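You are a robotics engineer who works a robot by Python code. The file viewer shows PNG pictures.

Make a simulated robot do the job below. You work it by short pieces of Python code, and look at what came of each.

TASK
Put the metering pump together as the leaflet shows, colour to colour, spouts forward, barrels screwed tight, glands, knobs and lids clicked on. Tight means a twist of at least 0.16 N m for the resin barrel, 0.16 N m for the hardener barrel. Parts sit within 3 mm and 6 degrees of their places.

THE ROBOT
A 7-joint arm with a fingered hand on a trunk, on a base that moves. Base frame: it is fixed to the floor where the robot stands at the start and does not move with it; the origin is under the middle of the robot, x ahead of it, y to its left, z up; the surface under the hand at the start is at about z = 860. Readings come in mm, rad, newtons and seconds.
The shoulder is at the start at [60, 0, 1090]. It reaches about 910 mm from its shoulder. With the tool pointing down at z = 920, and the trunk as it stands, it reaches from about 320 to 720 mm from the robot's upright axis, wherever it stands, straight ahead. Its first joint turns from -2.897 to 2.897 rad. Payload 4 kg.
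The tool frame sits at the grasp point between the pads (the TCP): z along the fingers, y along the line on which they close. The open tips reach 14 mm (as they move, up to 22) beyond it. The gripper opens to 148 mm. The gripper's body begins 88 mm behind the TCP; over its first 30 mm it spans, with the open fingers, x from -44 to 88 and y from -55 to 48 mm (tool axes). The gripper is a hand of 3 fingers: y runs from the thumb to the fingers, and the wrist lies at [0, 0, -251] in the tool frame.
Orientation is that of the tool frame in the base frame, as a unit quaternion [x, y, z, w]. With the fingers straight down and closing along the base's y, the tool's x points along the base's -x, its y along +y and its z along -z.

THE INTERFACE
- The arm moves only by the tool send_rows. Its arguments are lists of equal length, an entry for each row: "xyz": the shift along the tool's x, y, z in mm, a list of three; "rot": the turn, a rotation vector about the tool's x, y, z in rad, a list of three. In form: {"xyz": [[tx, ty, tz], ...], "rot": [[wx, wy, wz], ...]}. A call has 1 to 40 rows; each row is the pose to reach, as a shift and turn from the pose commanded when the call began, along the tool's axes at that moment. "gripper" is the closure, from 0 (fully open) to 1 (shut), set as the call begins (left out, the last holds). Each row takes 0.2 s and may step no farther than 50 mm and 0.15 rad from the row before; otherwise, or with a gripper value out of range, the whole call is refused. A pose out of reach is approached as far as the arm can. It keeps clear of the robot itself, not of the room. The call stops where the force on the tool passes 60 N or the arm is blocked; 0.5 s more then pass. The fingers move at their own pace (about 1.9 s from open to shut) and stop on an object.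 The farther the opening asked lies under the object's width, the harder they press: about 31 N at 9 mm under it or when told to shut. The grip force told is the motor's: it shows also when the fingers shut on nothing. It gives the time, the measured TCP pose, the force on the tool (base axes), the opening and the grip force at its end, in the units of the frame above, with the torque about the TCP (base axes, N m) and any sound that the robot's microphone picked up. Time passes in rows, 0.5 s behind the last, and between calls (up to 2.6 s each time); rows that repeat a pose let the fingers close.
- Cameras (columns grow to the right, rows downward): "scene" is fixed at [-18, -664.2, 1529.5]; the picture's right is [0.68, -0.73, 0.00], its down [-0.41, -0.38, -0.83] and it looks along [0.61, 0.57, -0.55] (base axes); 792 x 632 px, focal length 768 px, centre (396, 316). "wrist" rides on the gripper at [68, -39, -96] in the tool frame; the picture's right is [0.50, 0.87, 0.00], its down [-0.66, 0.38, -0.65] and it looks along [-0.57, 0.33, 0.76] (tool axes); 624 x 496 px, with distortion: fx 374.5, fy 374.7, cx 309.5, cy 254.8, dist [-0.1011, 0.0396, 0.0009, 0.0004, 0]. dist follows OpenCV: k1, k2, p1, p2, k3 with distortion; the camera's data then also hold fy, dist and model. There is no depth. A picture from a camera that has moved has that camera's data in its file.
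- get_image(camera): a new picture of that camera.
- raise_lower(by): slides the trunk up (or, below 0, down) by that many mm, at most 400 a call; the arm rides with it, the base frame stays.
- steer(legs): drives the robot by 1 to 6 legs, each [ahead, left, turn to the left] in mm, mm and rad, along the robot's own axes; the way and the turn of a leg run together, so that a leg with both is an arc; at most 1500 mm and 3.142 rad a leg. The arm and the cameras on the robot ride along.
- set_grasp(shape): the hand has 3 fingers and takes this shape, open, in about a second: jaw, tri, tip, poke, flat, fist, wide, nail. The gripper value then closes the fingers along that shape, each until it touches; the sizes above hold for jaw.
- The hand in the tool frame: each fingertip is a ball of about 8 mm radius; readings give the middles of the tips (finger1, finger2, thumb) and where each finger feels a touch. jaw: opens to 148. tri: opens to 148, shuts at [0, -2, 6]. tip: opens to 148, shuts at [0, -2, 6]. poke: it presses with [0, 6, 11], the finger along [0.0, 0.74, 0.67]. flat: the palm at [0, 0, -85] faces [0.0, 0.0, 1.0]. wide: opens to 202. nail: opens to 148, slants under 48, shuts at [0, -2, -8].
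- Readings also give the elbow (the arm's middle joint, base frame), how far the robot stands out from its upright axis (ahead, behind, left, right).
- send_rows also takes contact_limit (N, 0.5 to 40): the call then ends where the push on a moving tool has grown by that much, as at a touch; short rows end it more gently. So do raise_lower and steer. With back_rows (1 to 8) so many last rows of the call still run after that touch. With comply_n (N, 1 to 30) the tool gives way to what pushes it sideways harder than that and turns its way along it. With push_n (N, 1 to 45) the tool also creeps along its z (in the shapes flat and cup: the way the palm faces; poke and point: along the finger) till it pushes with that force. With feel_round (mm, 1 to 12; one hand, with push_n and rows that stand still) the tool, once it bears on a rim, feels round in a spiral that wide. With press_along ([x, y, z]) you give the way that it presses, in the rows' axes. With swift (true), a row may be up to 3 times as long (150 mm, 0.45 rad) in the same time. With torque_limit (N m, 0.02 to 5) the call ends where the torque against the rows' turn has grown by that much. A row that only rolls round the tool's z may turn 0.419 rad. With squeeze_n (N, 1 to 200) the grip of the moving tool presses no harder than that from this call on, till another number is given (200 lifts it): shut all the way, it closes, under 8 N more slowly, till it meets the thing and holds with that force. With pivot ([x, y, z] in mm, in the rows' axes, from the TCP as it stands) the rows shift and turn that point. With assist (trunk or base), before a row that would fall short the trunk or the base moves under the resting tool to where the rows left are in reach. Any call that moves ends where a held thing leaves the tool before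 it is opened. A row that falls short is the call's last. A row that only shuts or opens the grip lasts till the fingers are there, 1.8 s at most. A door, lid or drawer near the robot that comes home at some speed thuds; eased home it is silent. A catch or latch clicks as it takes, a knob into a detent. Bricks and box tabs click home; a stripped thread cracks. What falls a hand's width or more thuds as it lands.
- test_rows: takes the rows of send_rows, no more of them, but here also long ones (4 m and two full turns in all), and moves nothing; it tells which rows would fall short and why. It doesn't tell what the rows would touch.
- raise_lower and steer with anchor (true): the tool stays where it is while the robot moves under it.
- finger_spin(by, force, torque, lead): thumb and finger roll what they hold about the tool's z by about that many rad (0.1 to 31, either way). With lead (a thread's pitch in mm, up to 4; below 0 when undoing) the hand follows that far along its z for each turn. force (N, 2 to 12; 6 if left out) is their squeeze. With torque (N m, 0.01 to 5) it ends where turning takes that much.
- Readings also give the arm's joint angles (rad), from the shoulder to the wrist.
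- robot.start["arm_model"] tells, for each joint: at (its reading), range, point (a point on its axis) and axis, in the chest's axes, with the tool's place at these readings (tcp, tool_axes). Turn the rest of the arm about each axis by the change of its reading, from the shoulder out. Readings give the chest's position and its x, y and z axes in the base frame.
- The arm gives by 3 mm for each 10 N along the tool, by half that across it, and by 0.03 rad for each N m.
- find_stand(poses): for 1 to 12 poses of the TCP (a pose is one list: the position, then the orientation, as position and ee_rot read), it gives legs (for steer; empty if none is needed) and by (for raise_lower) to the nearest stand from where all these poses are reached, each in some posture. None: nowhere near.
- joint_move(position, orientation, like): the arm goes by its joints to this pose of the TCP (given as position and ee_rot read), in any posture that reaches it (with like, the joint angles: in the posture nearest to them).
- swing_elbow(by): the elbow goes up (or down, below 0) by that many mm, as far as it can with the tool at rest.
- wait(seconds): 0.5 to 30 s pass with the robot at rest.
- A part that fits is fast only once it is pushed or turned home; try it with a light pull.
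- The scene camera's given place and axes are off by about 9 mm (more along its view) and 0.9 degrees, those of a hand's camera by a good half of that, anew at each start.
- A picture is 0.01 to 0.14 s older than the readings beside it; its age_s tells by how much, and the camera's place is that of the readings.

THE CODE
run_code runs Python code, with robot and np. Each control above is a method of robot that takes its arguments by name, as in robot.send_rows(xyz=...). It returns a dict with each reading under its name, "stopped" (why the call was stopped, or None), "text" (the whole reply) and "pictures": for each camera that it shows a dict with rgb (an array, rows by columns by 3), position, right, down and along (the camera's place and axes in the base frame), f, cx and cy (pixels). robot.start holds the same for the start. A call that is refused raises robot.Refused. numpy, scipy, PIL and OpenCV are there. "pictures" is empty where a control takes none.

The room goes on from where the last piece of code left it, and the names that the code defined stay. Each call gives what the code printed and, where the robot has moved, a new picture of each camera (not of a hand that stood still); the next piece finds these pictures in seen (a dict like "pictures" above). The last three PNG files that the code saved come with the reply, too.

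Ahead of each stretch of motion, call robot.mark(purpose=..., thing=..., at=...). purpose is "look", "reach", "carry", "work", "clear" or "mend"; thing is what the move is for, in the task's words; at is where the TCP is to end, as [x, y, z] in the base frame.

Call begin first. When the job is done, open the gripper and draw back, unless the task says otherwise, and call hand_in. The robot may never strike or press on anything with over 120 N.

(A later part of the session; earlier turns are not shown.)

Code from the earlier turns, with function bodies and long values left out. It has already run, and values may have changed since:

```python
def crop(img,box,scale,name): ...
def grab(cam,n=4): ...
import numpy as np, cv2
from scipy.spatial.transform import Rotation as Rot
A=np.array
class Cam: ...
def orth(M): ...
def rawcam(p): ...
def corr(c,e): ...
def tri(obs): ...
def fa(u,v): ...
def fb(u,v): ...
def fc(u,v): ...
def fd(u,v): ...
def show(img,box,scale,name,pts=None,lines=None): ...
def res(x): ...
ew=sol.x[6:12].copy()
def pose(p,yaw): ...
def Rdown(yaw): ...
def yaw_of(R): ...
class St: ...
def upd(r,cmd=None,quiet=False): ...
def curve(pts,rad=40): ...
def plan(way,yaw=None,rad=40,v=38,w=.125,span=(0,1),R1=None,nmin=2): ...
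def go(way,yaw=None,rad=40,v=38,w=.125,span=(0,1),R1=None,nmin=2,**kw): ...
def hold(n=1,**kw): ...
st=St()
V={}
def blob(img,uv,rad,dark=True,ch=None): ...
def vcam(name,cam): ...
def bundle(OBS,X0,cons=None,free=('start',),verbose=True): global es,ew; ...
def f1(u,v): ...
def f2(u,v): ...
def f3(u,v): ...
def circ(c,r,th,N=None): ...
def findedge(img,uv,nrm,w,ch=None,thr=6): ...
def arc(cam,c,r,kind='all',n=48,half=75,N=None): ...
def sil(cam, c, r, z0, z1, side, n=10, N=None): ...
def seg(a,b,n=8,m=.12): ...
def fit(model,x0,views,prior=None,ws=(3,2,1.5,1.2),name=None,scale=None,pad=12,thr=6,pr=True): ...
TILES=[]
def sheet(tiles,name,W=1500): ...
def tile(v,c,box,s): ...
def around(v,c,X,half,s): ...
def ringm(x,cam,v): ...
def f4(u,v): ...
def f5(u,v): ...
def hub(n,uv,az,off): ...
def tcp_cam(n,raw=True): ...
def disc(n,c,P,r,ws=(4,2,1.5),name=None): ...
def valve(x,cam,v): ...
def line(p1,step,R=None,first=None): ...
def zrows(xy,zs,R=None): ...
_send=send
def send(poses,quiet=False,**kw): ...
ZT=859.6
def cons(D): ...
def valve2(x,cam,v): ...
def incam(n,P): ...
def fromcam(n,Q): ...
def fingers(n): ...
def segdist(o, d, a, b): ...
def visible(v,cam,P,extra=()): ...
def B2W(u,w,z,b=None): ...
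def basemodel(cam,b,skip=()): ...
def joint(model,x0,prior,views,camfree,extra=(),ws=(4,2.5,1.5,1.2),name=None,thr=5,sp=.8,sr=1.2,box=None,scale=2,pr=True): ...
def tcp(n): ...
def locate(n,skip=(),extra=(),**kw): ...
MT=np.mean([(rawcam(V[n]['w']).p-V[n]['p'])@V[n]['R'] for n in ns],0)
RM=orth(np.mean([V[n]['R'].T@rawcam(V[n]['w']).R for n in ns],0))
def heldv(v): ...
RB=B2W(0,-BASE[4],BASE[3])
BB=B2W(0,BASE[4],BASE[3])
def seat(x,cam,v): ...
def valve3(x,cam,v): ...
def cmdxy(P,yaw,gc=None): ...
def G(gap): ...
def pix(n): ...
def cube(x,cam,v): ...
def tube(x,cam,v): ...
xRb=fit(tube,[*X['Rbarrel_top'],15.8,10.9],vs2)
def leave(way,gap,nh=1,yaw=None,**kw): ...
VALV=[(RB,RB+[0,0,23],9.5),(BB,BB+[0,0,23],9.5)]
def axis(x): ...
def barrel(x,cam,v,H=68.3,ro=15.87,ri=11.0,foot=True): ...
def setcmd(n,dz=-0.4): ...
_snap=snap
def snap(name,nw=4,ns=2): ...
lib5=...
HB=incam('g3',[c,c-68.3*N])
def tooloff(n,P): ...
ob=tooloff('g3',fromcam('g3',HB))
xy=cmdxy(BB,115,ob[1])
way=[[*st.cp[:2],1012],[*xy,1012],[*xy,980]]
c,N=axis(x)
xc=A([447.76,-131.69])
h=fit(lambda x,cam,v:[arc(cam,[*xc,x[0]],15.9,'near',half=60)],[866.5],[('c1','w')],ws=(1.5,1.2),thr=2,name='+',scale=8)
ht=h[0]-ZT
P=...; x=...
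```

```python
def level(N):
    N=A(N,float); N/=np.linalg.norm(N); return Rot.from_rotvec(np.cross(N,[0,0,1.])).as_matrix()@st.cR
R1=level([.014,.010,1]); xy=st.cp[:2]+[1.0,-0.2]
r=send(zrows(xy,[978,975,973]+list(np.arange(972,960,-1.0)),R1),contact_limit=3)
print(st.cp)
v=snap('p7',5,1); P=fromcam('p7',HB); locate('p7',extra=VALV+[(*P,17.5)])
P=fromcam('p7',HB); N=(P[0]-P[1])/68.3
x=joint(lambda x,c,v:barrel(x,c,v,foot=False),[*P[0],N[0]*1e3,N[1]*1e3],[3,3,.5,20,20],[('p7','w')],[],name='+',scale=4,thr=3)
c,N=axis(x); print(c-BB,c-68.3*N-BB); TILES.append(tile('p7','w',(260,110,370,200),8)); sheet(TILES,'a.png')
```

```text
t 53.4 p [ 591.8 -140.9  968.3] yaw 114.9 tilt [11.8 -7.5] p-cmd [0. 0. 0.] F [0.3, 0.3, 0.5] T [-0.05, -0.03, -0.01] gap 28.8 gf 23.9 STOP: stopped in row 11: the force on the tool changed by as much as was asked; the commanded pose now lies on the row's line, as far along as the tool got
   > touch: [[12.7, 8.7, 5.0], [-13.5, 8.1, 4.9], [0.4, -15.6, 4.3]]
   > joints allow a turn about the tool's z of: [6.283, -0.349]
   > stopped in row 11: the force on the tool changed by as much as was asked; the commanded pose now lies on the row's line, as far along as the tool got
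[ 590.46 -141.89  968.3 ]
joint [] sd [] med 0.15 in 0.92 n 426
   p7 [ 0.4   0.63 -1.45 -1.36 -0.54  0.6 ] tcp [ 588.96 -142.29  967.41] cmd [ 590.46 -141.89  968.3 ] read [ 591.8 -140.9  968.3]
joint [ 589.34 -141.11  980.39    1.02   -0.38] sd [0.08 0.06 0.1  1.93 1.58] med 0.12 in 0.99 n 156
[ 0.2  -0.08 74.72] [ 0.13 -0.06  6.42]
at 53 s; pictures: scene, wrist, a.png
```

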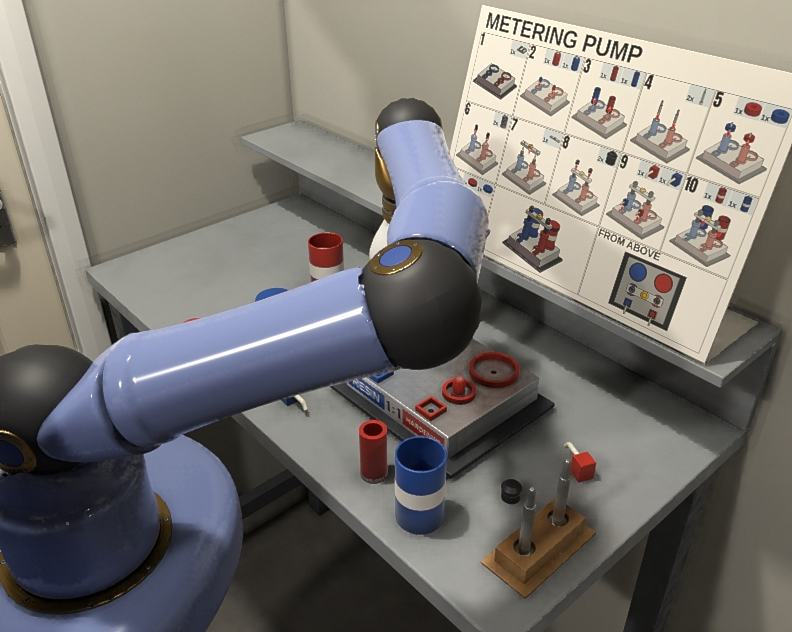

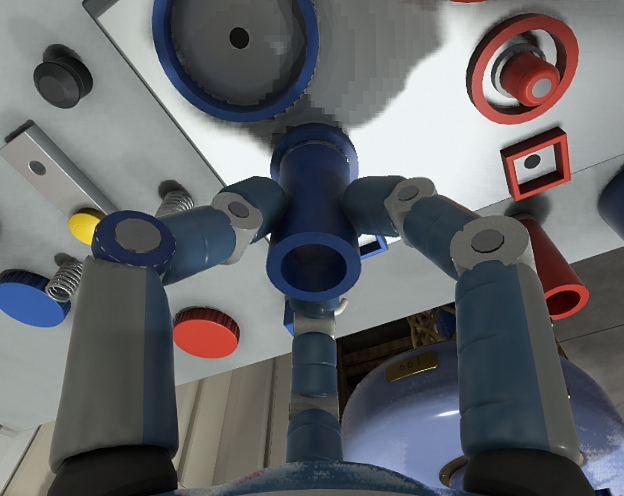

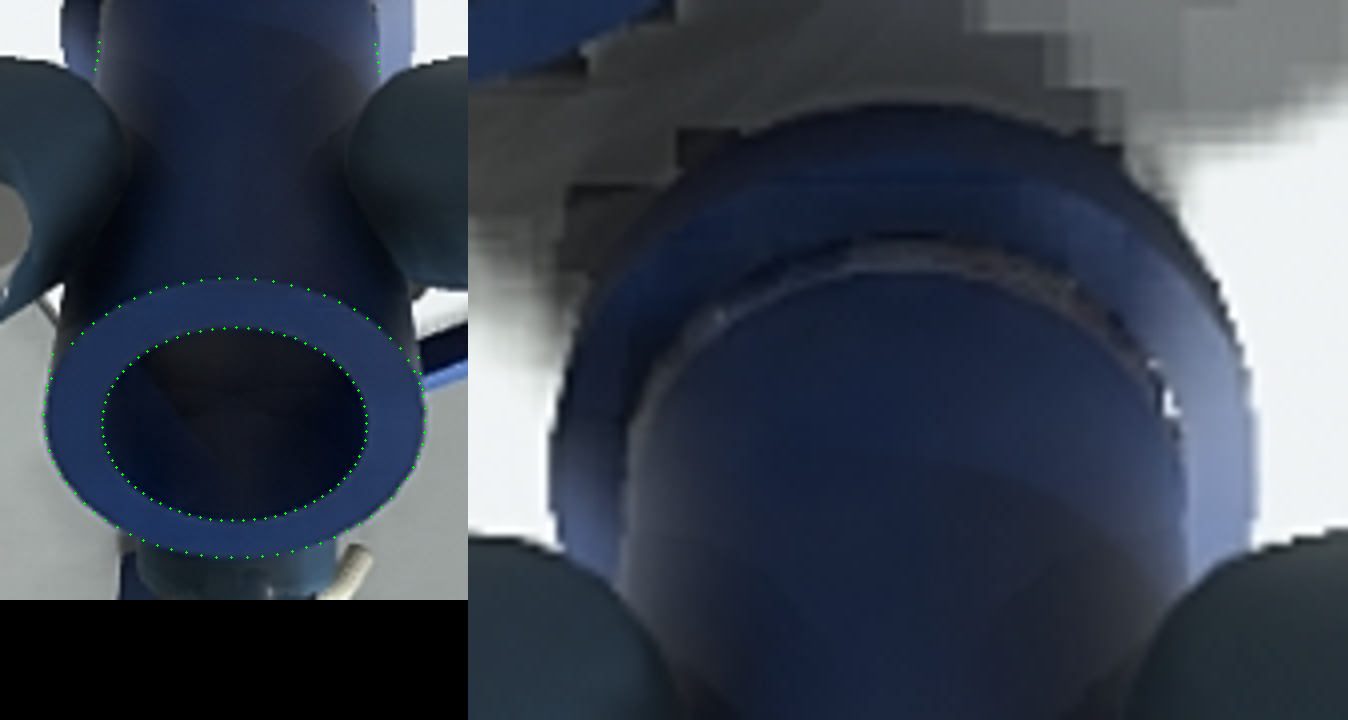

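```python
def screw(ang,step,piv,dzdr=0,**kw):
    n=int(np.ceil(abs(ang)/step-1e-9)); p0,R0_=st.cp.copy(),st.cR.copy(); c=p0+A([piv[0],piv[1],0]); P=[]
    for i in range(n):
        a=-ang*(i+1)/n; Q=Rot.from_rotvec([0,0,a]).as_matrix(); P.append((c+Q@(p0-c)+[0,0,dzdr*a],Q@R0_))
    r=_send(P,**kw)
    # turn really made, from the reading
    y=np.radians(yaw_of(st.R)-yaw_of(R0_)); a=-ang
    if r['stopped']:
        cands=y+2*np.pi*np.arange(-2,3); lo,hi=sorted((0,-ang)); cands=cands[(cands>lo-.15)&(cands<hi+.15)]; a=cands[0]
    Q=Rot.from_rotvec([0,0,a]).as_matrix(); st.cR=Q@R0_; z=st.p[2]; st.cp=c+Q@(p0-c); st.cp[2]=z if ('push_n' in kw or r['stopped']) else P[-1][0][2]
    st.yaw+=np.degrees(a); print('turned %.2f rad; yaw %.1f; j7 %.2f'%(-a,st.yaw,r['joint angles'][6]))
    return r,Q[:2,:2]@A(piv)
robot.mark(purpose='work',thing='blue resin barrel',at=[589.1,-141,963])
piv=A([0.25,1.2])
r,piv=screw(2.9,.145,piv,push_n=6,torque_limit=0.15)
print(r['text'])
```

```text
t 57.8 p [ 590.  -140.   966.4] yaw -51.1 tilt [-19.   11.3] p-cmd [0. 0. 0.] F [-1.5, -2.1, 4.4] T [0.0, 0.01, 0.03] gap 29.0 gf 23.9  
   > touch: [[12.5, 8.2, 4.4], [-14.2, 7.1, 5.3], [1.0, -16.7, 5.2]]
   > joints allow a turn about the tool's z of: [3.316, -3.142]
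turned 2.90 rad; yaw -51.2; j7 -0.07
time_s: 57.8
position: [590.0, -140.0, 966.4]
ee_rot: [0.431, 0.902, -0.011, -0.001]
ft_force: [-1.5, -2.1, 4.4]
torque: [0.0, 0.01, 0.03]
finger_gap: 29.0
finger_force: 23.9
shape: jaw
fingertips: [[16.7, 10.5, 5.1], [-18.1, 10.1, 5.0], [0.1, -21.4, 4.7]]
touch: [[12.5, 8.2, 4.4], [-14.2, 7.1, 5.3], [1.0, -16.7, 5.2]]
joint angles: [-2.225, -0.782, -1.892, 1.822, -0.822, 1.19, -0.066]
elbow: [327.3, -287.0, 1321.8]
joints allow a turn about the tool's z of: [3.316, -3.142]
trunk travel left (down, up): [-525.0, 65.0]
robot x, y, heading: [91.3, -115.6, -0.002]
stands out: [563.0, 352.0, 320.0, 321.0]
chest position: [89.5, -116.3, 1090.7]
chest axes: [[1.0, -0.0001, 0.0006], [0.0001, 1.0, 0.0001], [-0.0006, -0.0001, 1.0]]
at 58 s; pictures: scene, wrist
```

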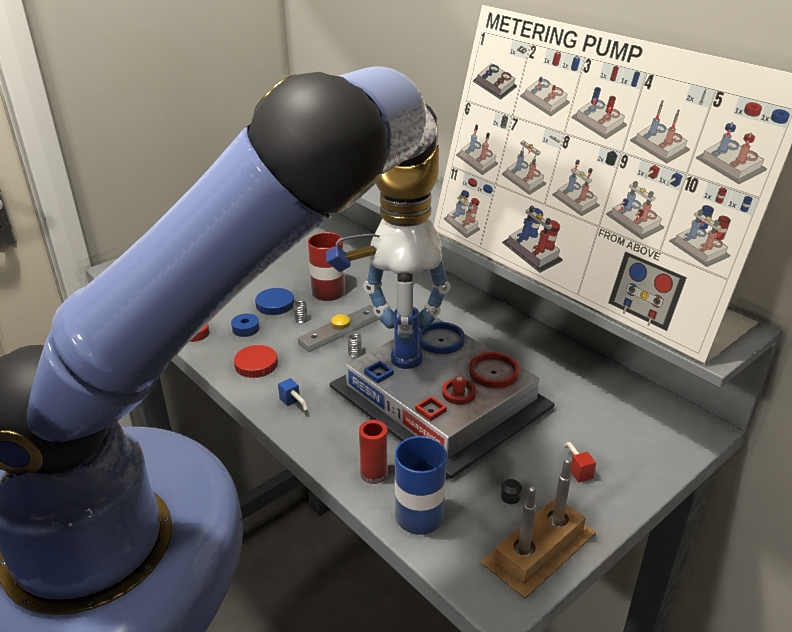

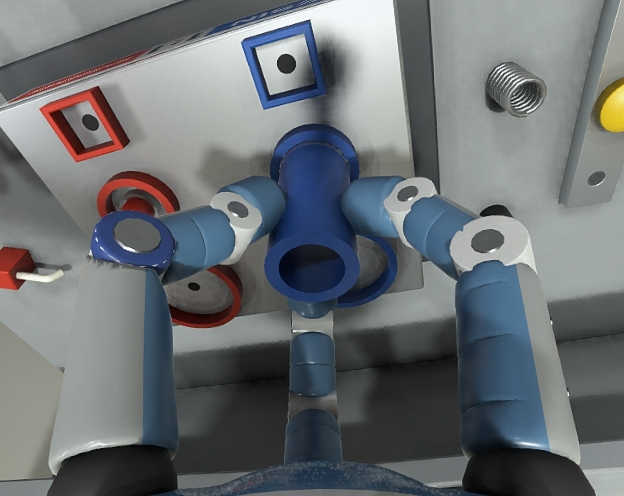

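```python
def barstate(n,S,H=HB,extra=(),skip=(),name=None):
    P=fromcam(n,H); V[n].pop('e0',None); V[n]['e']=np.zeros(6)
    locate(n,skip=skip,extra=VALV+[(*P,17.5)]+list(extra),sp=.9,ws=(5,3,1.5,1.2))
    P=fromcam(n,H); N=(P[0]-P[1])/68.3
    x=joint(lambda x,c,v:barrel(x,c,v,foot=False),[*P[0],N[0]*1e3,N[1]*1e3],[3,3,.5,20,20],[(n,'w')],[],name=name,scale=4,thr=3,pr=False)
    c,N=axis(x); print('top',c-S,'tilt',x[3:]); return x
v=snap('p8',5,2); x=barstate('p8',BB)
```

```text
joint [] sd [] med 0.11 in 0.93 n 403
   p8 [-0.5   0.83 -1.5   1.22  0.65 -0.86] tcp [ 589.31 -139.31  966.3 ] cmd [ 590.67 -139.46  966.4 ] read [ 590.  -140.   966.4]
top [-0.2   0.14 74.11] tilt [-3.25  1.68]
at 58 s; pictures: none, as the robot has not moved
```

```python
r,piv=screw(2.9,.12,piv,push_n=6,torque_limit=0.17)
v=snap('p9',5,2); x=barstate('p9',BB)
sheet([tile('p8','w',(260,110,370,200),6),tile('p9','w',(260,110,370,200),6)],'a.png')
```

```text
t 63.2 p [ 591.2 -141.5  965. ] yaw 142.8 tilt [16.4 -7.6] p-cmd [0. 0. 0.] F [-1.6, 1.8, 6.4] T [-0.05, -0.01, 0.0] gap 28.8 gf 24.5  
   > touch: [[13.2, 7.7, 6.0], [-15.0, 8.1, 4.9], [0.1, -16.3, 5.3]]
   > joints allow a turn about the tool's z of: [0.524, -6.109]
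turned 2.90 rad; yaw -217.3; j7 2.46
joint [] sd [] med 0.12 in 0.95 n 384
   p9 [-0.01 -0.85 -0.04 -0.15  0.87 -0.48] tcp [ 589.7  -142.49  965.39] cmd [ 591.05 -141.86  965.  ] read [ 591.2 -141.5  965. ]
top [ 0.19 -0.11 73.39] tilt [ 1.7  -0.22]
at 63 s; pictures: scene, wrist, a.png
```

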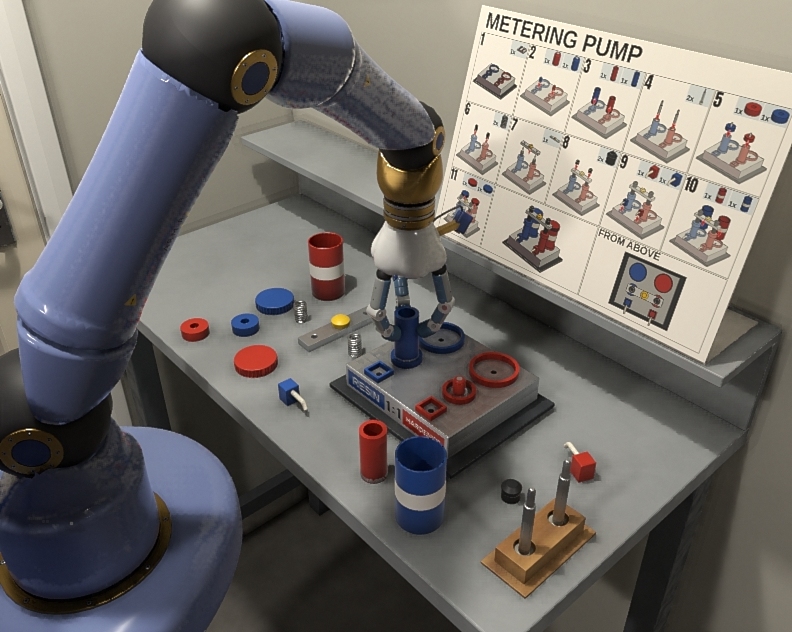

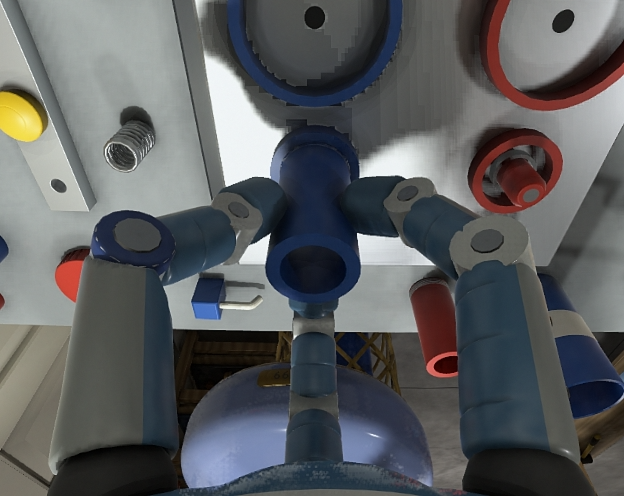

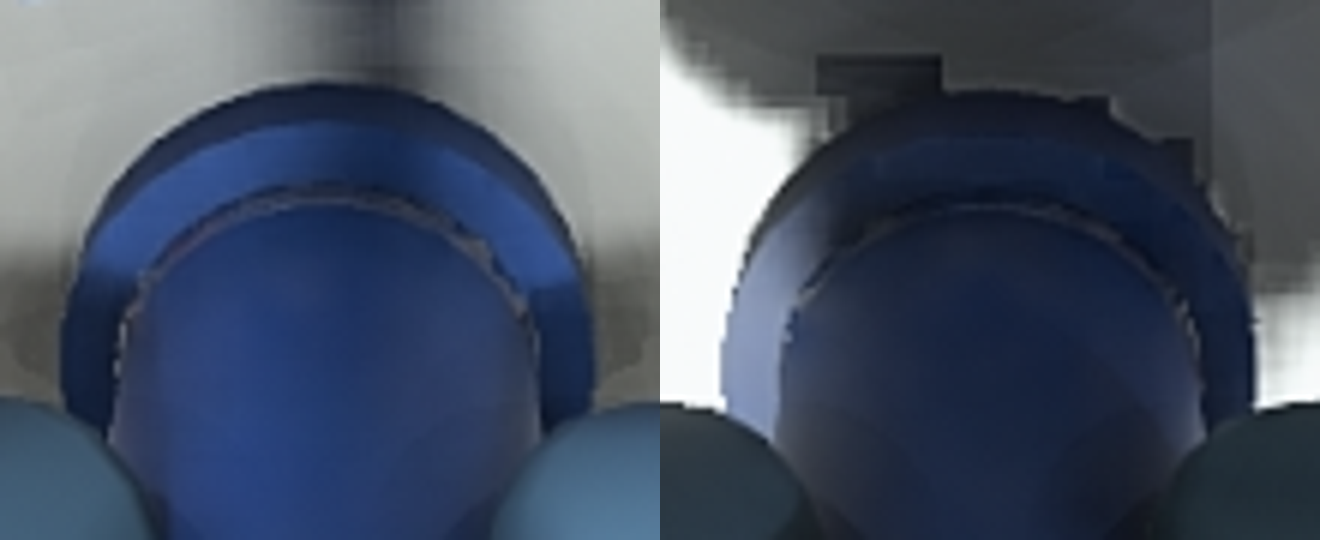

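```python
def resync(n,F=None):
    p,R=tcp(n); F=np.zeros(3) if F is None else A(F)
    new=p+[0,0,.4]-F*[.15,.15,.3]; print('resync by',new-st.cp); st.cp=new
def rolls(p,yaw0,yaw1,step,dz=0,ease=True):
    tot=np.radians(abs(yaw1-yaw0))
    for n in range(1,41):
        k=min(2,n/2) if ease else .5; t=np.arange(n)+.5; sp=np.minimum(1,np.minimum(t,n-t)/k); u=np.cumsum(sp)/sp.sum()
        if np.max(np.diff(np.r_[0,u]))*tot<=step: break
    return [(A(p,float)+[0,0,dz*f],Rdown(yaw0+(yaw1-yaw0)*f)) for f in u]
def rewind(S,z,yaw1=112,gap=44):
    p=A([S[0],S[1],z]); y0=st.yaw
    P=[(st.cp+[0,0,1.],st.cR),(p,Rdown(y0+5))]+rolls(p,y0+5,yaw1,.41)
    send(P,gripper=G(gap)); st.yaw=yaw1
resync('p9',st.r['ft_force'])
rewind(BB,964.5)
send([(st.cp,st.cR)],gripper=1.0,squeeze_n=9)
print(st.r['fingertips'],st.r['joint angles'])
r,_=screw(5.75,.2,[0,0],push_n=4,torque_limit=0.1)
v=snap('p10',5,2); x=barstate('p10',BB)
```

```text
resync by [-1.11 -0.9  -1.13]
t 68.9 p [ 591.  -139.9  964.5] yaw 112.2 tilt [-3.9  5. ] p-cmd [1.86 1.13 0.  ] F [0.3, -0.3, 0.3] T [-0.02, 0.02, 0.0] gap 44.1 gf 0.2  
   > joints allow a turn about the tool's z of: [6.283, -0.349]
t 70.2 p [ 590.9 -140.   964.2] yaw 112.0 tilt [-5.   3.4] p-cmd [ 1.76  1.03 -0.3 ] F [-0.2, -0.3, -0.4] T [-0.03, -0.04, -0.02] gap 28.0 gf 6.0  
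   > mean force: [0.33, -0.18, 0.4]
   > touch: [[14.2, 9.8, 5.2], [-13.8, 7.5, 4.7], [1.2, -13.8, 5.7]]
   > joints allow a turn about the tool's z of: [6.283, -0.349]
[[19.1, 10.5, 4.9], [-19.1, 11.6, 5.3], [0.1, -20.8, 5.8]] [-2.15, -1.197, -1.515, 1.829, -1.194, 1.534, -2.686]
t 76.5 p [ 591.1 -138.   961. ] yaw 142.2 tilt [-0.6 -1.9] p-cmd [0. 0. 0.] F [0.5, 0.3, 5.4] T [0.01, 0.01, 0.0] gap 28.2 gf 9.0  
   > touch: [[14.2, 8.1, 4.9], [-13.9, 8.3, 5.3], [1.5, -14.0, 5.8]]
   > joints allow a turn about the tool's z of: [0.524, -6.109]
turned 5.75 rad; yaw -217.5; j7 2.48
joint [] sd [] med 0.12 in 0.95 n 364
   p10 [ 2.12  1.66  0.74 -0.33  1.5  -1.38] tcp [ 589.51 -140.62  961.1 ] cmd [ 589.14 -141.03  961.  ] read [ 591.1 -138.   961. ]
top [-0.74  0.09 70.21] tilt [-45.49   3.99]
at 77 s; pictures: scene, wrist
```

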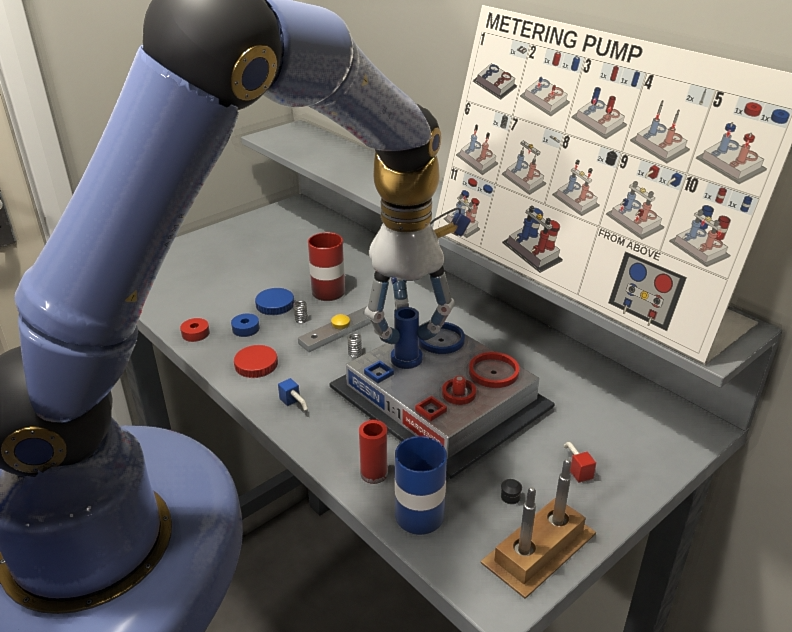

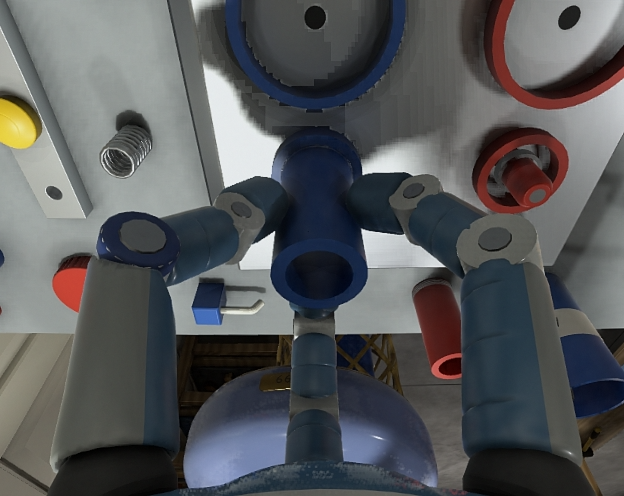

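```python
def topz(views,S,z0,name=None,ws=(6,4,2,1.2)):
    x=joint(lambda x,c,v:[arc(c,x[:3],15.9,n=72),arc(c,x[:3],11.0,n=72)],[S[0],S[1],z0],[.05,.05,4],views,[],name=name,scale=4,thr=3,ws=ws,pr=False)
    return x[2]-S[2]
for n in('p7','p8','p9','p10'): print(n,topz([(n,'w')],BB,BB[2]+73,'+' if n=='p10' else None), topz([(n,'s')],BB,BB[2]+73,ws=(2,1.5,1.2)) if n!='p7' else '')
sheet(TILES,'a.png')
```

```text
p7 74.53880431270193 
p8 73.94382746128895 71.56364163539524
p9 73.22011325991241 73.49118598869711
p10 71.82473177117356 72.12656940861575
at 77 s; pictures: a.png
```

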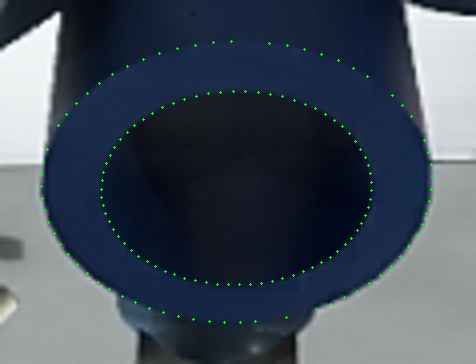

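```python
resync('p10',st.r['ft_force'])
rewind(BB,963)
send([(st.cp,st.cR)],gripper=1.0,squeeze_n=9)
r,_=screw(5.75,.2,[0,0],push_n=3,torque_limit=0.1)
def relocate(n,extra,skip=()):
    V[n].pop('e0',None); V[n]['e']=np.zeros(6); locate(n,skip=skip,extra=VALV+list(extra),sp=.9,ws=(5,3,1.5,1.2))
BBAR=[(BB,BB+[0,0,70],17.5)]; RBAR=[(RB,RB+[0,0,70],17.5)]
v=snap('p11',5,2); relocate('p11',BBAR); print(topz([('p11','w')],BB,BB[2]+70.5))
```

```text
resync by [ 0.29  0.36 -1.12]
t 80.5 p [ 590.9 -141.   962.9] yaw 112.2 tilt [-2.7  6.7] p-cmd [ 1.76  0.03 -0.1 ] F [-0.2, 0.1, -0.1] T [-0.02, -0.02, 0.02] gap 42.8 gf 0.0  
   > joints allow a turn about the tool's z of: [6.283, -0.349]
t 81.8 p [ 591.3 -140.8  962.6] yaw 112.0 tilt [-3.9  5. ] p-cmd [ 2.16  0.23 -0.4 ] F [1.5, 0.8, 0.0] T [0.02, 0.0, 0.01] gap 26.0 gf 9.2  
   > mean force: [0.55, 0.34, 0.38]
   > touch: [[13.6, 8.9, 5.8], [-13.6, 7.7, 4.8], [0.4, -15.7, 6.1]]
   > joints allow a turn about the tool's z of: [6.283, -0.349]
t 88.1 p [ 589.3 -139.8  960. ] yaw 142.7 tilt [ 3.8 -1.3] p-cmd [0. 0. 0.] F [1.6, 1.3, 4.2] T [-0.01, -0.02, 0.04] gap 26.9 gf 9.7  
   > touch: [[13.7, 7.8, 5.0], [-13.9, 7.7, 4.6], [0.4, -15.2, 5.9]]
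   > joints allow a turn about the tool's z of: [0.524, -6.109]
turned 5.75 rad; yaw -217.5; j7 2.48
joint [] sd [] med 0.12 in 0.92 n 369
   p11 [ 0.65 -0.17  0.62  0.4  -0.52 -0.23] tcp [ 589.09 -140.7   959.88] cmd [ 589.14 -141.03  960.  ] read [ 589.3 -139.8  960. ]
70.3816987917237
at 88 s; pictures: scene, wrist
```

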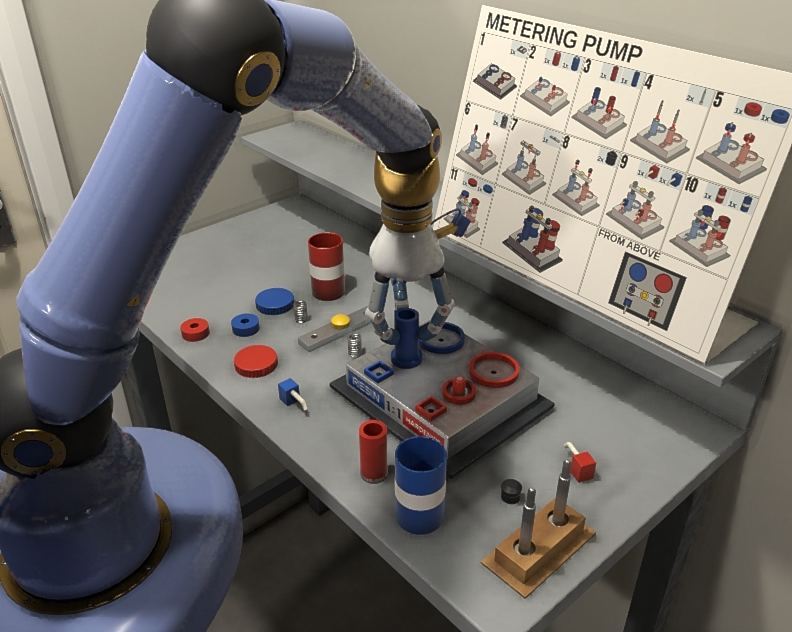

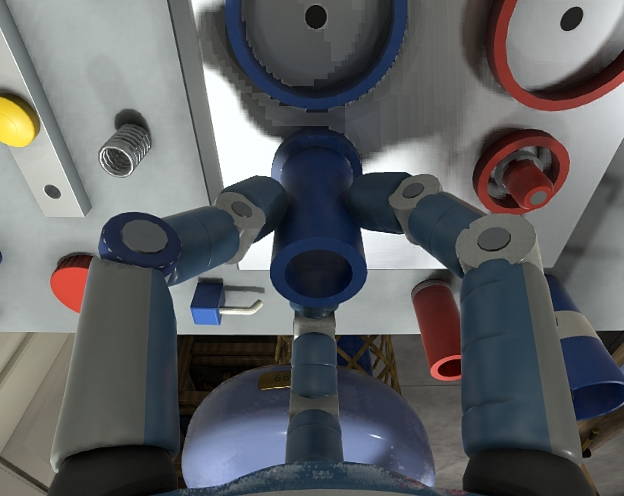

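```python
resync('p11',st.r['ft_force'])
rewind(BB,962,yaw1=50)
send([(st.cp,st.cR)],gripper=1.0,squeeze_n=18)
r,_=screw(4.0,.1,[0,0],push_n=3,torque_limit=0.17)
print(r['text'])
```

```text
resync by [-0.29  0.14 -0.98]
t 91.7 p [ 590.9 -140.5  963.1] yaw 50.1 tilt [-0.7  6.3] p-cmd [1.76 0.53 1.1 ] F [-0.1, -0.5, -0.2] T [-0.02, 0.0, -0.03] gap 44.5 gf 0.1  
   > joints allow a turn about the tool's z of: [5.236, -1.396]
t 93.0 p [ 591.3 -140.5  962.7] yaw 49.8 tilt [0.1 4.5] p-cmd [2.16 0.53 0.7 ] F [0.2, -1.5, -0.5] T [-0.01, -0.03, 0.03] gap 26.9 gf 12.9  
   > mean force: [0.33, -0.17, 0.39]
   > touch: [[14.1, 8.8, 3.9], [-14.1, 6.9, 5.6], [0.9, -15.2, 5.5]]
   > joints allow a turn about the tool's z of: [5.236, -1.396]
t 96.7 p [ 591.4 -143.4  960.9] yaw -31.1 tilt [-5.2  3.5] p-cmd [0. 0. 0.] F [0.7, -0.9, 1.2] T [-0.01, 0.04, 0.25] gap 27.5 gf 18.2 STOP: stopped in row 15: the torque grew by the amount asked; the commanded pose is now the measured one
   > touch: [[15.5, 7.6, 5.0], [-13.3, 8.8, 4.7], [1.1, -15.2, 5.7]]
   > joints allow a turn about the tool's z of: [3.84, -2.793]
   > stopped in row 15: the torque grew by the amount asked; the commanded pose is now the measured one
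turned 1.42 rad; yaw -31.1; j7 -0.30
time_s: 96.7
position: [591.4, -143.4, 960.9]
ee_rot: [0.268, 0.963, -0.003, -0.001]
ft_force: [0.7, -0.9, 1.2]
torque: [-0.01, 0.04, 0.25]
finger_gap: 27.5
finger_force: 18.2
shape: jaw
fingertips: [[19.2, 8.1, 5.1], [-16.2, 12.7, 5.3], [-0.2, -20.1, 5.8]]
touch: [[15.5, 7.6, 5.0], [-13.3, 8.8, 4.7], [1.1, -15.2, 5.7]]
joint angles: [-2.157, -0.955, -1.721, 1.838, -0.997, 1.304, -0.304]
elbow: [333.4, -326.0, 1280.9]
joints allow a turn about the tool's z of: [3.84, -2.793]
trunk travel left (down, up): [-526.0, 64.0]
robot x, y, heading: [91.3, -115.5, -0.002]
stands out: [564.0, 352.0, 320.0, 321.0]
chest position: [90.6, -115.9, 1091.8]
chest axes: [[1.0, 0.0001, 0.0], [-0.0001, 1.0, 0.0002], [0.0, -0.0002, 1.0]]
stopped in row 15: the torque grew by the amount asked; the commanded pose is now the measured one
at 97 s; pictures: scene, wrist
```

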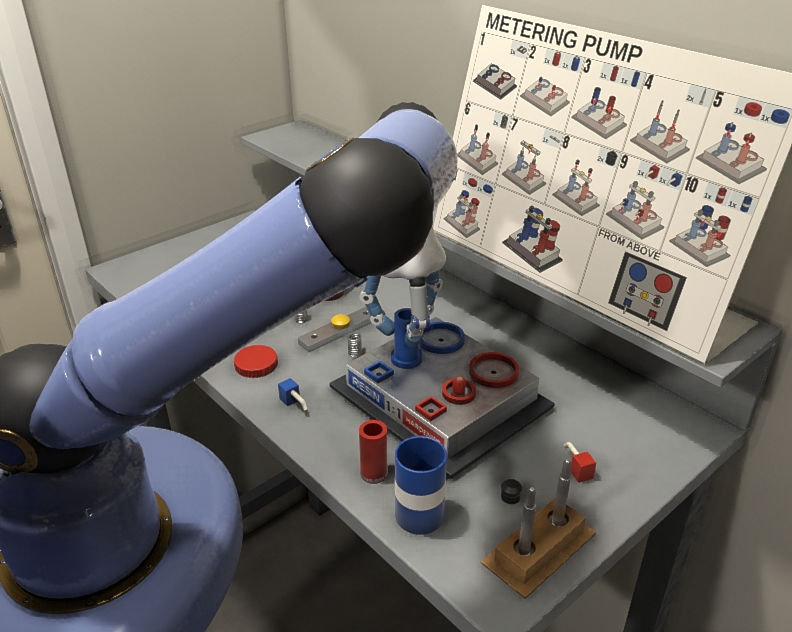

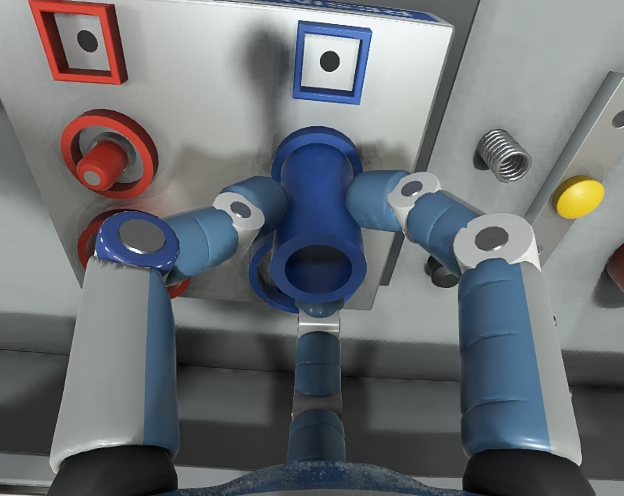

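```python
v=snap('p12',5,2); relocate('p12',BBAR); print(topz([('p12','w')],BB,BB[2]+70))
def reset_from(n):
    p,R=tcp(n); st.cp=p.copy(); st.cR=R@Rot.from_rotvec(-A([1.8,-.1,1.6])*1e-3).as_matrix()
reset_from('p12')
robot.mark(purpose='clear',thing='blue resin barrel',at=[*BB[:2],1005])
xy=cmdxy(xRb,49)
P=[(st.cp,st.cR)]; send(P,gripper=G(54),quiet=True)
robot.mark(purpose='reach',thing='red hardener barrel',at=[*xy,917])
go([[*st.cp[:2],1022],[*xy,1010],[*xy,950]],yaw=49,rad=[28,35],span=(.15,.85))
v=snap('c2',5,2)
locate('c2',extra=VALV+BBAR,sp=.9,ws=(5,3,1.5,1.2))
x=fit(tube,xRb,[('c2','w')],prior=[3,3,.01,.3,.3],name='a.png'); print(x-xRb)
```

```text
joint [] sd [] med 0.11 in 0.96 n 425
   p12 [-0.13 -1.52 -0.4  -0.63  0.52  1.84] tcp [ 589.39 -141.34  961.57] cmd [ 589.14 -141.03  960.9 ] read [ 591.4 -143.4  960.9]
70.2207413916077
t 102.3 p [ 443.6 -219.4  950.7] yaw 48.9 tilt [-5.3  2. ] p-cmd [ 0.39 -0.49  0.7 ] F [0.3, 0.0, -0.1] T [0.01, 0.01, 0.03] gap 53.5 gf 0.2  
   > joints allow a turn about the tool's z of: [5.585, -1.396]
joint [] sd [] med 0.11 in 0.99 n 78
   c2 [ 0.02 -1.15 -0.78 -0.74 -0.03  1.08] tcp [ 442.72 -218.69  950.  ] cmd [ 443.21 -218.91  950.  ] read [ 443.6 -219.4  950.7]
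fit [ 443.84 -218.78  927.86   15.85   11.06] sd [0.02 0.03 0.01 0.02 0.02] med 0.08 in 0.98 n 109
[ 0.07 -0.06  0.    0.02  0.07]
at 102 s; pictures: scene, wrist, a.png
```

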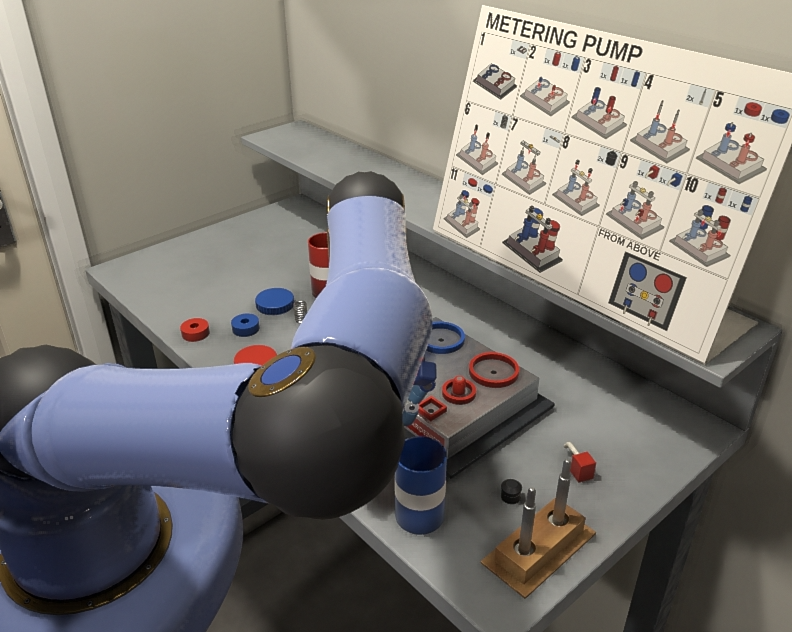

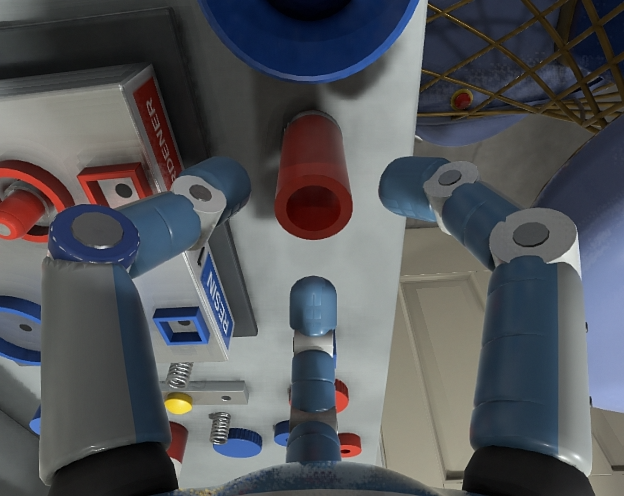

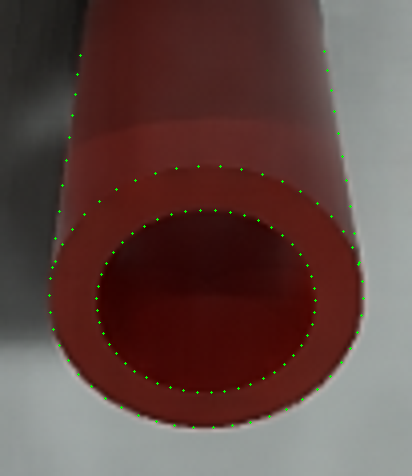

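```python
resync('c2'); xy=cmdxy(x,49,[-0.6,-0.3])
send(zrows(xy,[943,932,922,917]),quiet=True)
send(zrows(xy,[917]),gripper=1.0,squeeze_n=14)
print(st.r['fingertips'],st.r['elbow'])
v=snap('g4',5,1)
x=joint(barrel,[*xy,928.5,0,0],[3,3,.4,20,20],[('g4','w')],[],thr=3)
c,N=axis(x); HB=incam('g4',[c,c-68.3*N]); print(c-68.3*N)
ob=tooloff('g4',fromcam('g4',HB)); print(ob)
xy=cmdxy(RB,112,ob[1])
robot.mark(purpose='carry',thing='red hardener barrel',at=[*xy,968])
way=[[*st.cp[:2],1012],[*xy,1012],[*xy,980]]
go(way,yaw=112,rad=[50,14],span=(.15,.85))
print(st.r['joint angles'],st.r['elbow'])
v=snap('q1',6,3)
P=fromcam('q1',HB)
locate('q1',extra=VALV+BBAR+[(*P,17.5)],sp=.8,ws=(5,3,1.5,1.2))
P=fromcam('q1',HB); N=(P[0]-P[1])/68.3
x=joint(barrel,[*P[0],N[0]*1e3,N[1]*1e3],[3,3,.5,20,20],[('q1','w')],[],name='+',scale=4,thr=3)
c,N=axis(x); print(P-RB,c-RB,c-68.3*N-RB)
zb=c[2]-68.3
x2=fit(lambda x,cam,v:[arc(cam,[x[0],x[1],zb+ht],15.9,'near',half=60)],(c-63*N)[:2],[('q1','w')],ws=(2,1.5,1.2),thr=2,name='+',scale=6); print(x2-RB[:2])
sheet(TILES,'a.png')
```

```text
resync by [-0.49  0.22  0.4 ]
t 105.2 p [ 443.8 -220.2  918.1] yaw 48.9 tilt [-5.3  2. ] p-cmd [ 0.58 -1.16  1.1 ] F [-0.1, 0.7, 0.2] T [-0.01, 0.0, 0.0] gap 27.0 gf 14.1  
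   > mean force: [0.13, -0.05, 0.17]
   > touch: [[12.4, 8.7, 5.0], [-14.5, 10.0, 4.6], [-1.7, -13.2, 5.4]]
   > joints allow a turn about the tool's z of: [5.411, -1.396]
[[18.2, 9.9, 4.9], [-20.1, 11.4, 5.3], [-0.8, -18.3, 5.2]] [197.4, -421.0, 1229.3]
joint [ 442.71 -216.67  928.79  -12.3    30.84] sd [0.02 0.07 0.07 0.84 0.83] med 0.14 in 0.95 n 187
[ 443.55 -218.77  860.53]
[[ -1.39   1.94 -12.2 ]
 [ -0.71  -0.08  56.07]]
t 108.8 p [ 580.4 -237.6  978.9] yaw 111.8 tilt [-1.7  1.1] p-cmd [ 1.12 -0.56 -1.1 ] F [-0.7, 0.8, -0.8] T [0.0, 0.0, 0.03] gap 27.0 gf 14.1  
   > touch: [[12.8, 8.6, 4.4], [-15.7, 9.3, 5.0], [-0.4, -13.3, 4.8]]
   > joints allow a turn about the tool's z of: [6.283, -0.175]
[-1.944, -1.232, -1.45, 1.792, -1.216, 1.611, -2.899] [295.7, -396.0, 1207.0]
joint [] sd [] med 0.10 in 0.96 n 471
   q1 [ 0.74 -0.1   0.29 -0.92  0.1  -0.51] tcp [ 579.24 -237.79  979.04] cmd [ 579.28 -237.04  980.  ] read [ 580.4 -237.6  978.9]
joint [ 576.82 -237.04  991.25  -25.84   -1.15] sd [0.05 0.04 0.07 0.79 0.79] med 0.13 in 0.94 n 193
[[-2.13 -0.85 85.58]
 [-0.18 -0.84 17.31]] [-2.27 -0.69 85.59] [-0.5  -0.61 17.31]
fit [ 577.89 -236.66] sd [0.06 0.07] med 0.12 in 0.96 n 23
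[-1.19 -0.31]
at 109 s; pictures: scene, wrist, a.png
```

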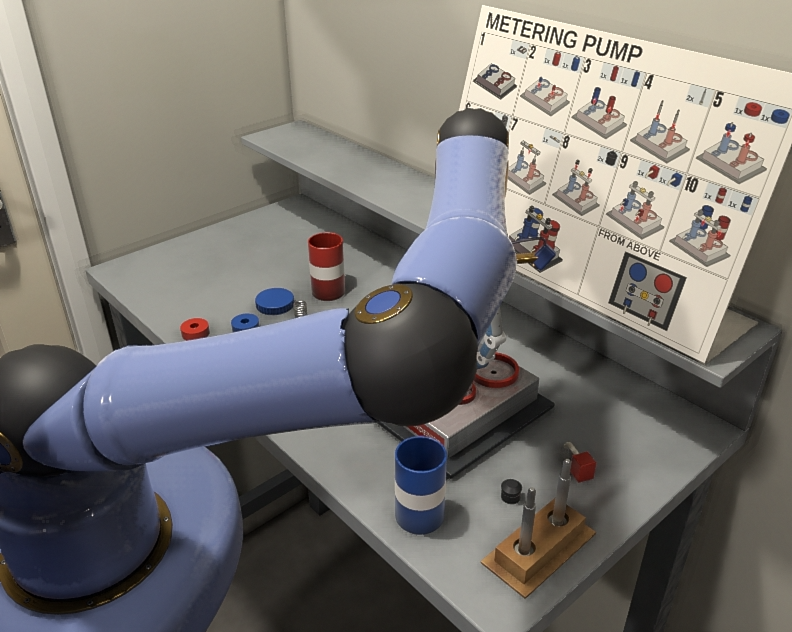

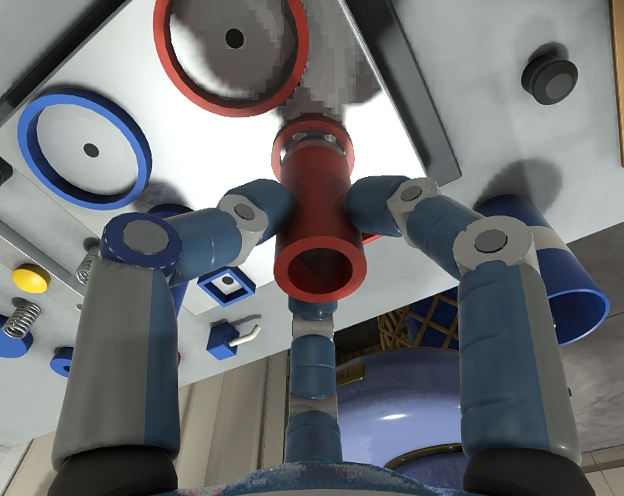

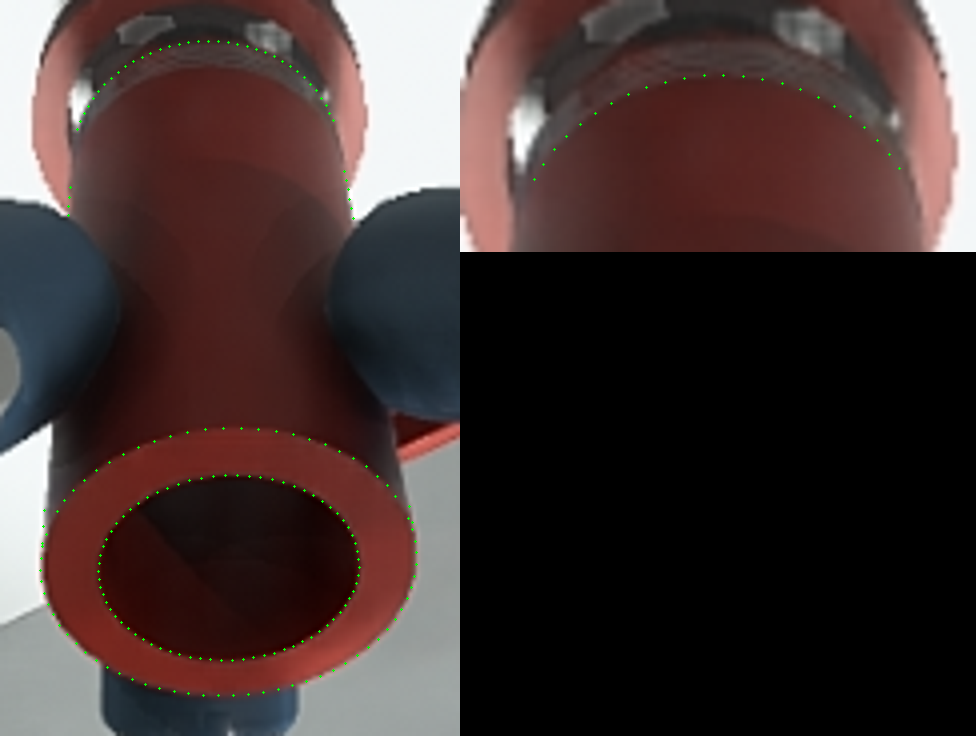

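```python
R1=level([-.023,-.002,1]); xy=st.cp[:2]+[2.1,0.55]
r=send(zrows(xy,[978,975,973]+list(np.arange(972,962,-1.0)),R1),contact_limit=3)
print(st.cp)
v=snap('q2',5,1); x=barstate('q2',RB,H=HB,extra=BBAR); crop(v['w']['rgb'],(260,110,370,200),6,'a.png')
```

```text
t 111.4 p [ 584.  -236.1  967.2] yaw 111.7 tilt [-4.8 25. ] p-cmd [0. 0. 0.] F [-1.4, -1.0, 2.0] T [-0.03, 0.01, -0.01] gap 26.7 gf 14.0 STOP: stopped in row 10: the force on the tool changed by as much as was asked; the commanded pose now lies on the row's line, as far along as the tool got
   > touch: [[13.8, 8.8, 4.6], [-15.1, 9.8, 5.4], [-0.9, -12.5, 5.5]]
   > joints allow a turn about the tool's z of: [6.283, -0.175]
   > stopped in row 10: the force on the tool changed by as much as was asked; the commanded pose now lies on the row's line, as far along as the tool got
[ 581.38 -236.49  967.2 ]
joint [] sd [] med 0.11 in 0.96 n 456
   q2 [ 1.81  0.07  0.88 -1.43  0.48  0.27] tcp [ 581.54 -237.26  968.36] cmd [ 581.38 -236.49  967.2 ] read [ 584.  -236.1  967.2]
top [ 0.21 -0.15 74.87] tilt [ 2.92 -1.57]
at 111 s; pictures: scene, wrist, a.png
```

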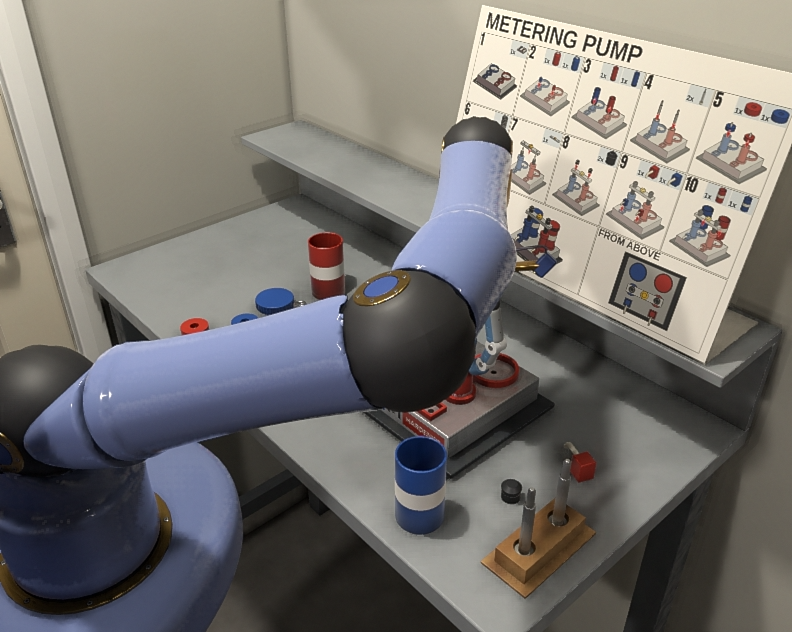

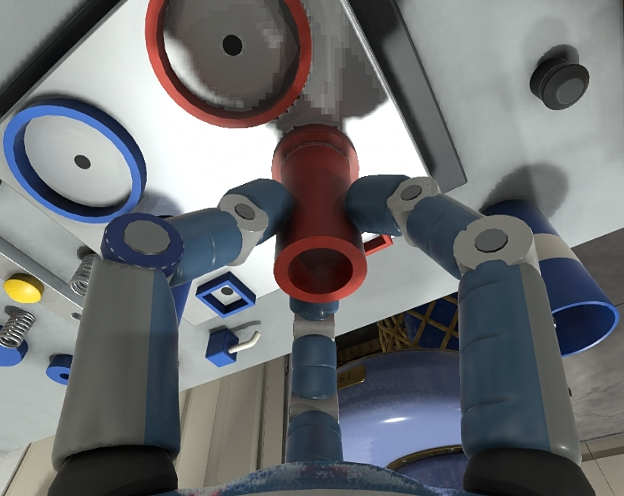

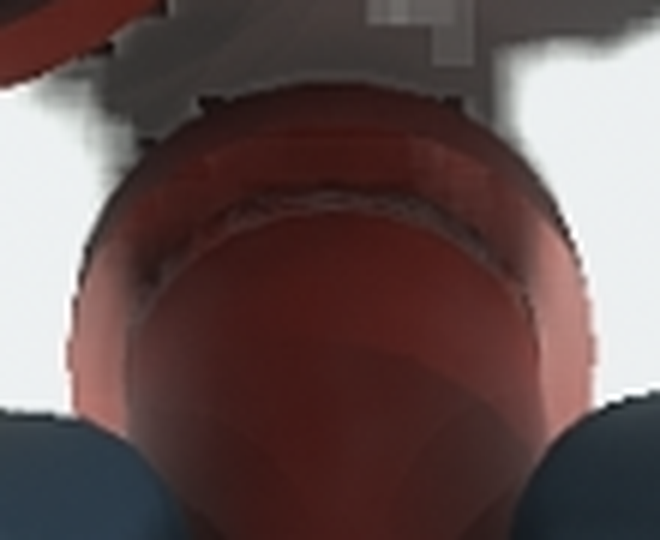

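```python
robot.mark(purpose='work',thing='red hardener barrel',at=[*RB[:2],961])
resync('q2',st.r['ft_force'])
r,piv=screw(5.9,.148,RB[:2]-st.cp[:2],push_n=5,torque_limit=0.12)
v=snap('q3',4,1); relocate('q3',BBAR+RBAR); h=topz([('q3','w')],RB,RB[2]+73.2); print(h)
if not r['stopped'] and 72.6<h<73.8:
    resync('q3',st.r['ft_force'])
    rewind(RB,964.5,yaw1=110)
    send([(st.cp,st.cR)],gripper=1.0,squeeze_n=9)
    r,_=screw(5.85,.2,[0,0],push_n=3,torque_limit=0.1)
    v=snap('q4',4,1); relocate('q4',BBAR+RBAR); h=topz([('q4','w')],RB,RB[2]+71.8); print(h)
```

```text
resync by [ 0.37 -0.62  0.96]
t 119.8 p [ 584.1 -235.6  967.6] yaw 133.8 tilt [-13.7  18.9] p-cmd [0. 0. 0.] F [0.9, 0.6, 3.1] T [-0.05, -0.01, 0.03] gap 27.8 gf 14.0  
   > touch: [[13.1, 9.2, 4.8], [-15.3, 10.0, 5.1], [-1.3, -13.5, 4.3]]
   > joints allow a turn about the tool's z of: [0.524, -5.934]
turned 5.90 rad; yaw -226.0; j7 2.42
joint [] sd [] med 0.10 in 0.95 n 371
   q3 [ 1.22 -0.84  0.06 -0.72 -0.17  0.32] tcp [ 581.78 -236.08  966.15] cmd [ 581.84 -236.06  967.6 ] read [ 584.1 -235.6  967.6]
73.29341733265062
resync by [-0.2  -0.11 -1.98]
t 124.8 p [ 581.9 -235.9  963.5] yaw 110.1 tilt [-1.1 -1.6] p-cmd [ 2.81  0.45 -1.  ] F [-0.3, -1.0, 1.2] T [0.01, 0.04, -0.01] gap 43.4 gf 0.0  
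   > joints allow a turn about the tool's z of: [6.283, -0.175]
t 127.1 p [ 581.9 -235.8  963.6] yaw 109.8 tilt [0. 0.] p-cmd [ 2.81  0.55 -0.9 ] F [-0.7, 0.9, -2.0] T [0.02, 0.02, -0.03] gap 28.8 gf 8.0  
   > mean force: [-0.5, 0.27, -0.09]
   > touch: [[15.3, 8.2, 6.2], [-13.6, 8.2, 6.0], [0.1, -14.6, 5.6]]
   > joints allow a turn about the tool's z of: [6.283, -0.175]
t 133.5 p [ 579.8 -236.9  960.5] yaw 134.7 tilt [0.8 1.8] p-cmd [0. 0. 0.] F [-1.1, 0.1, 1.5] T [0.01, 0.02, 0.05] gap 29.4 gf 8.8  
   > touch: [[14.5, 6.6, 4.7], [-13.4, 7.5, 5.8], [-0.9, -16.4, 4.4]]
   > joints allow a turn about the tool's z of: [0.524, -5.934]
turned 5.85 rad; yaw -225.2; j7 2.41
joint [] sd [] med 0.11 in 0.96 n 334
   q4 [ 1.19 -0.07 -0.05 -0.76 -0.16 -0.1 ] tcp [ 578.47 -236.79  960.1 ] cmd [ 579.09 -236.35  960.5 ] read [ 579.8 -236.9  960.5]
71.89049899547297
at 134 s; pictures: scene, wrist
```

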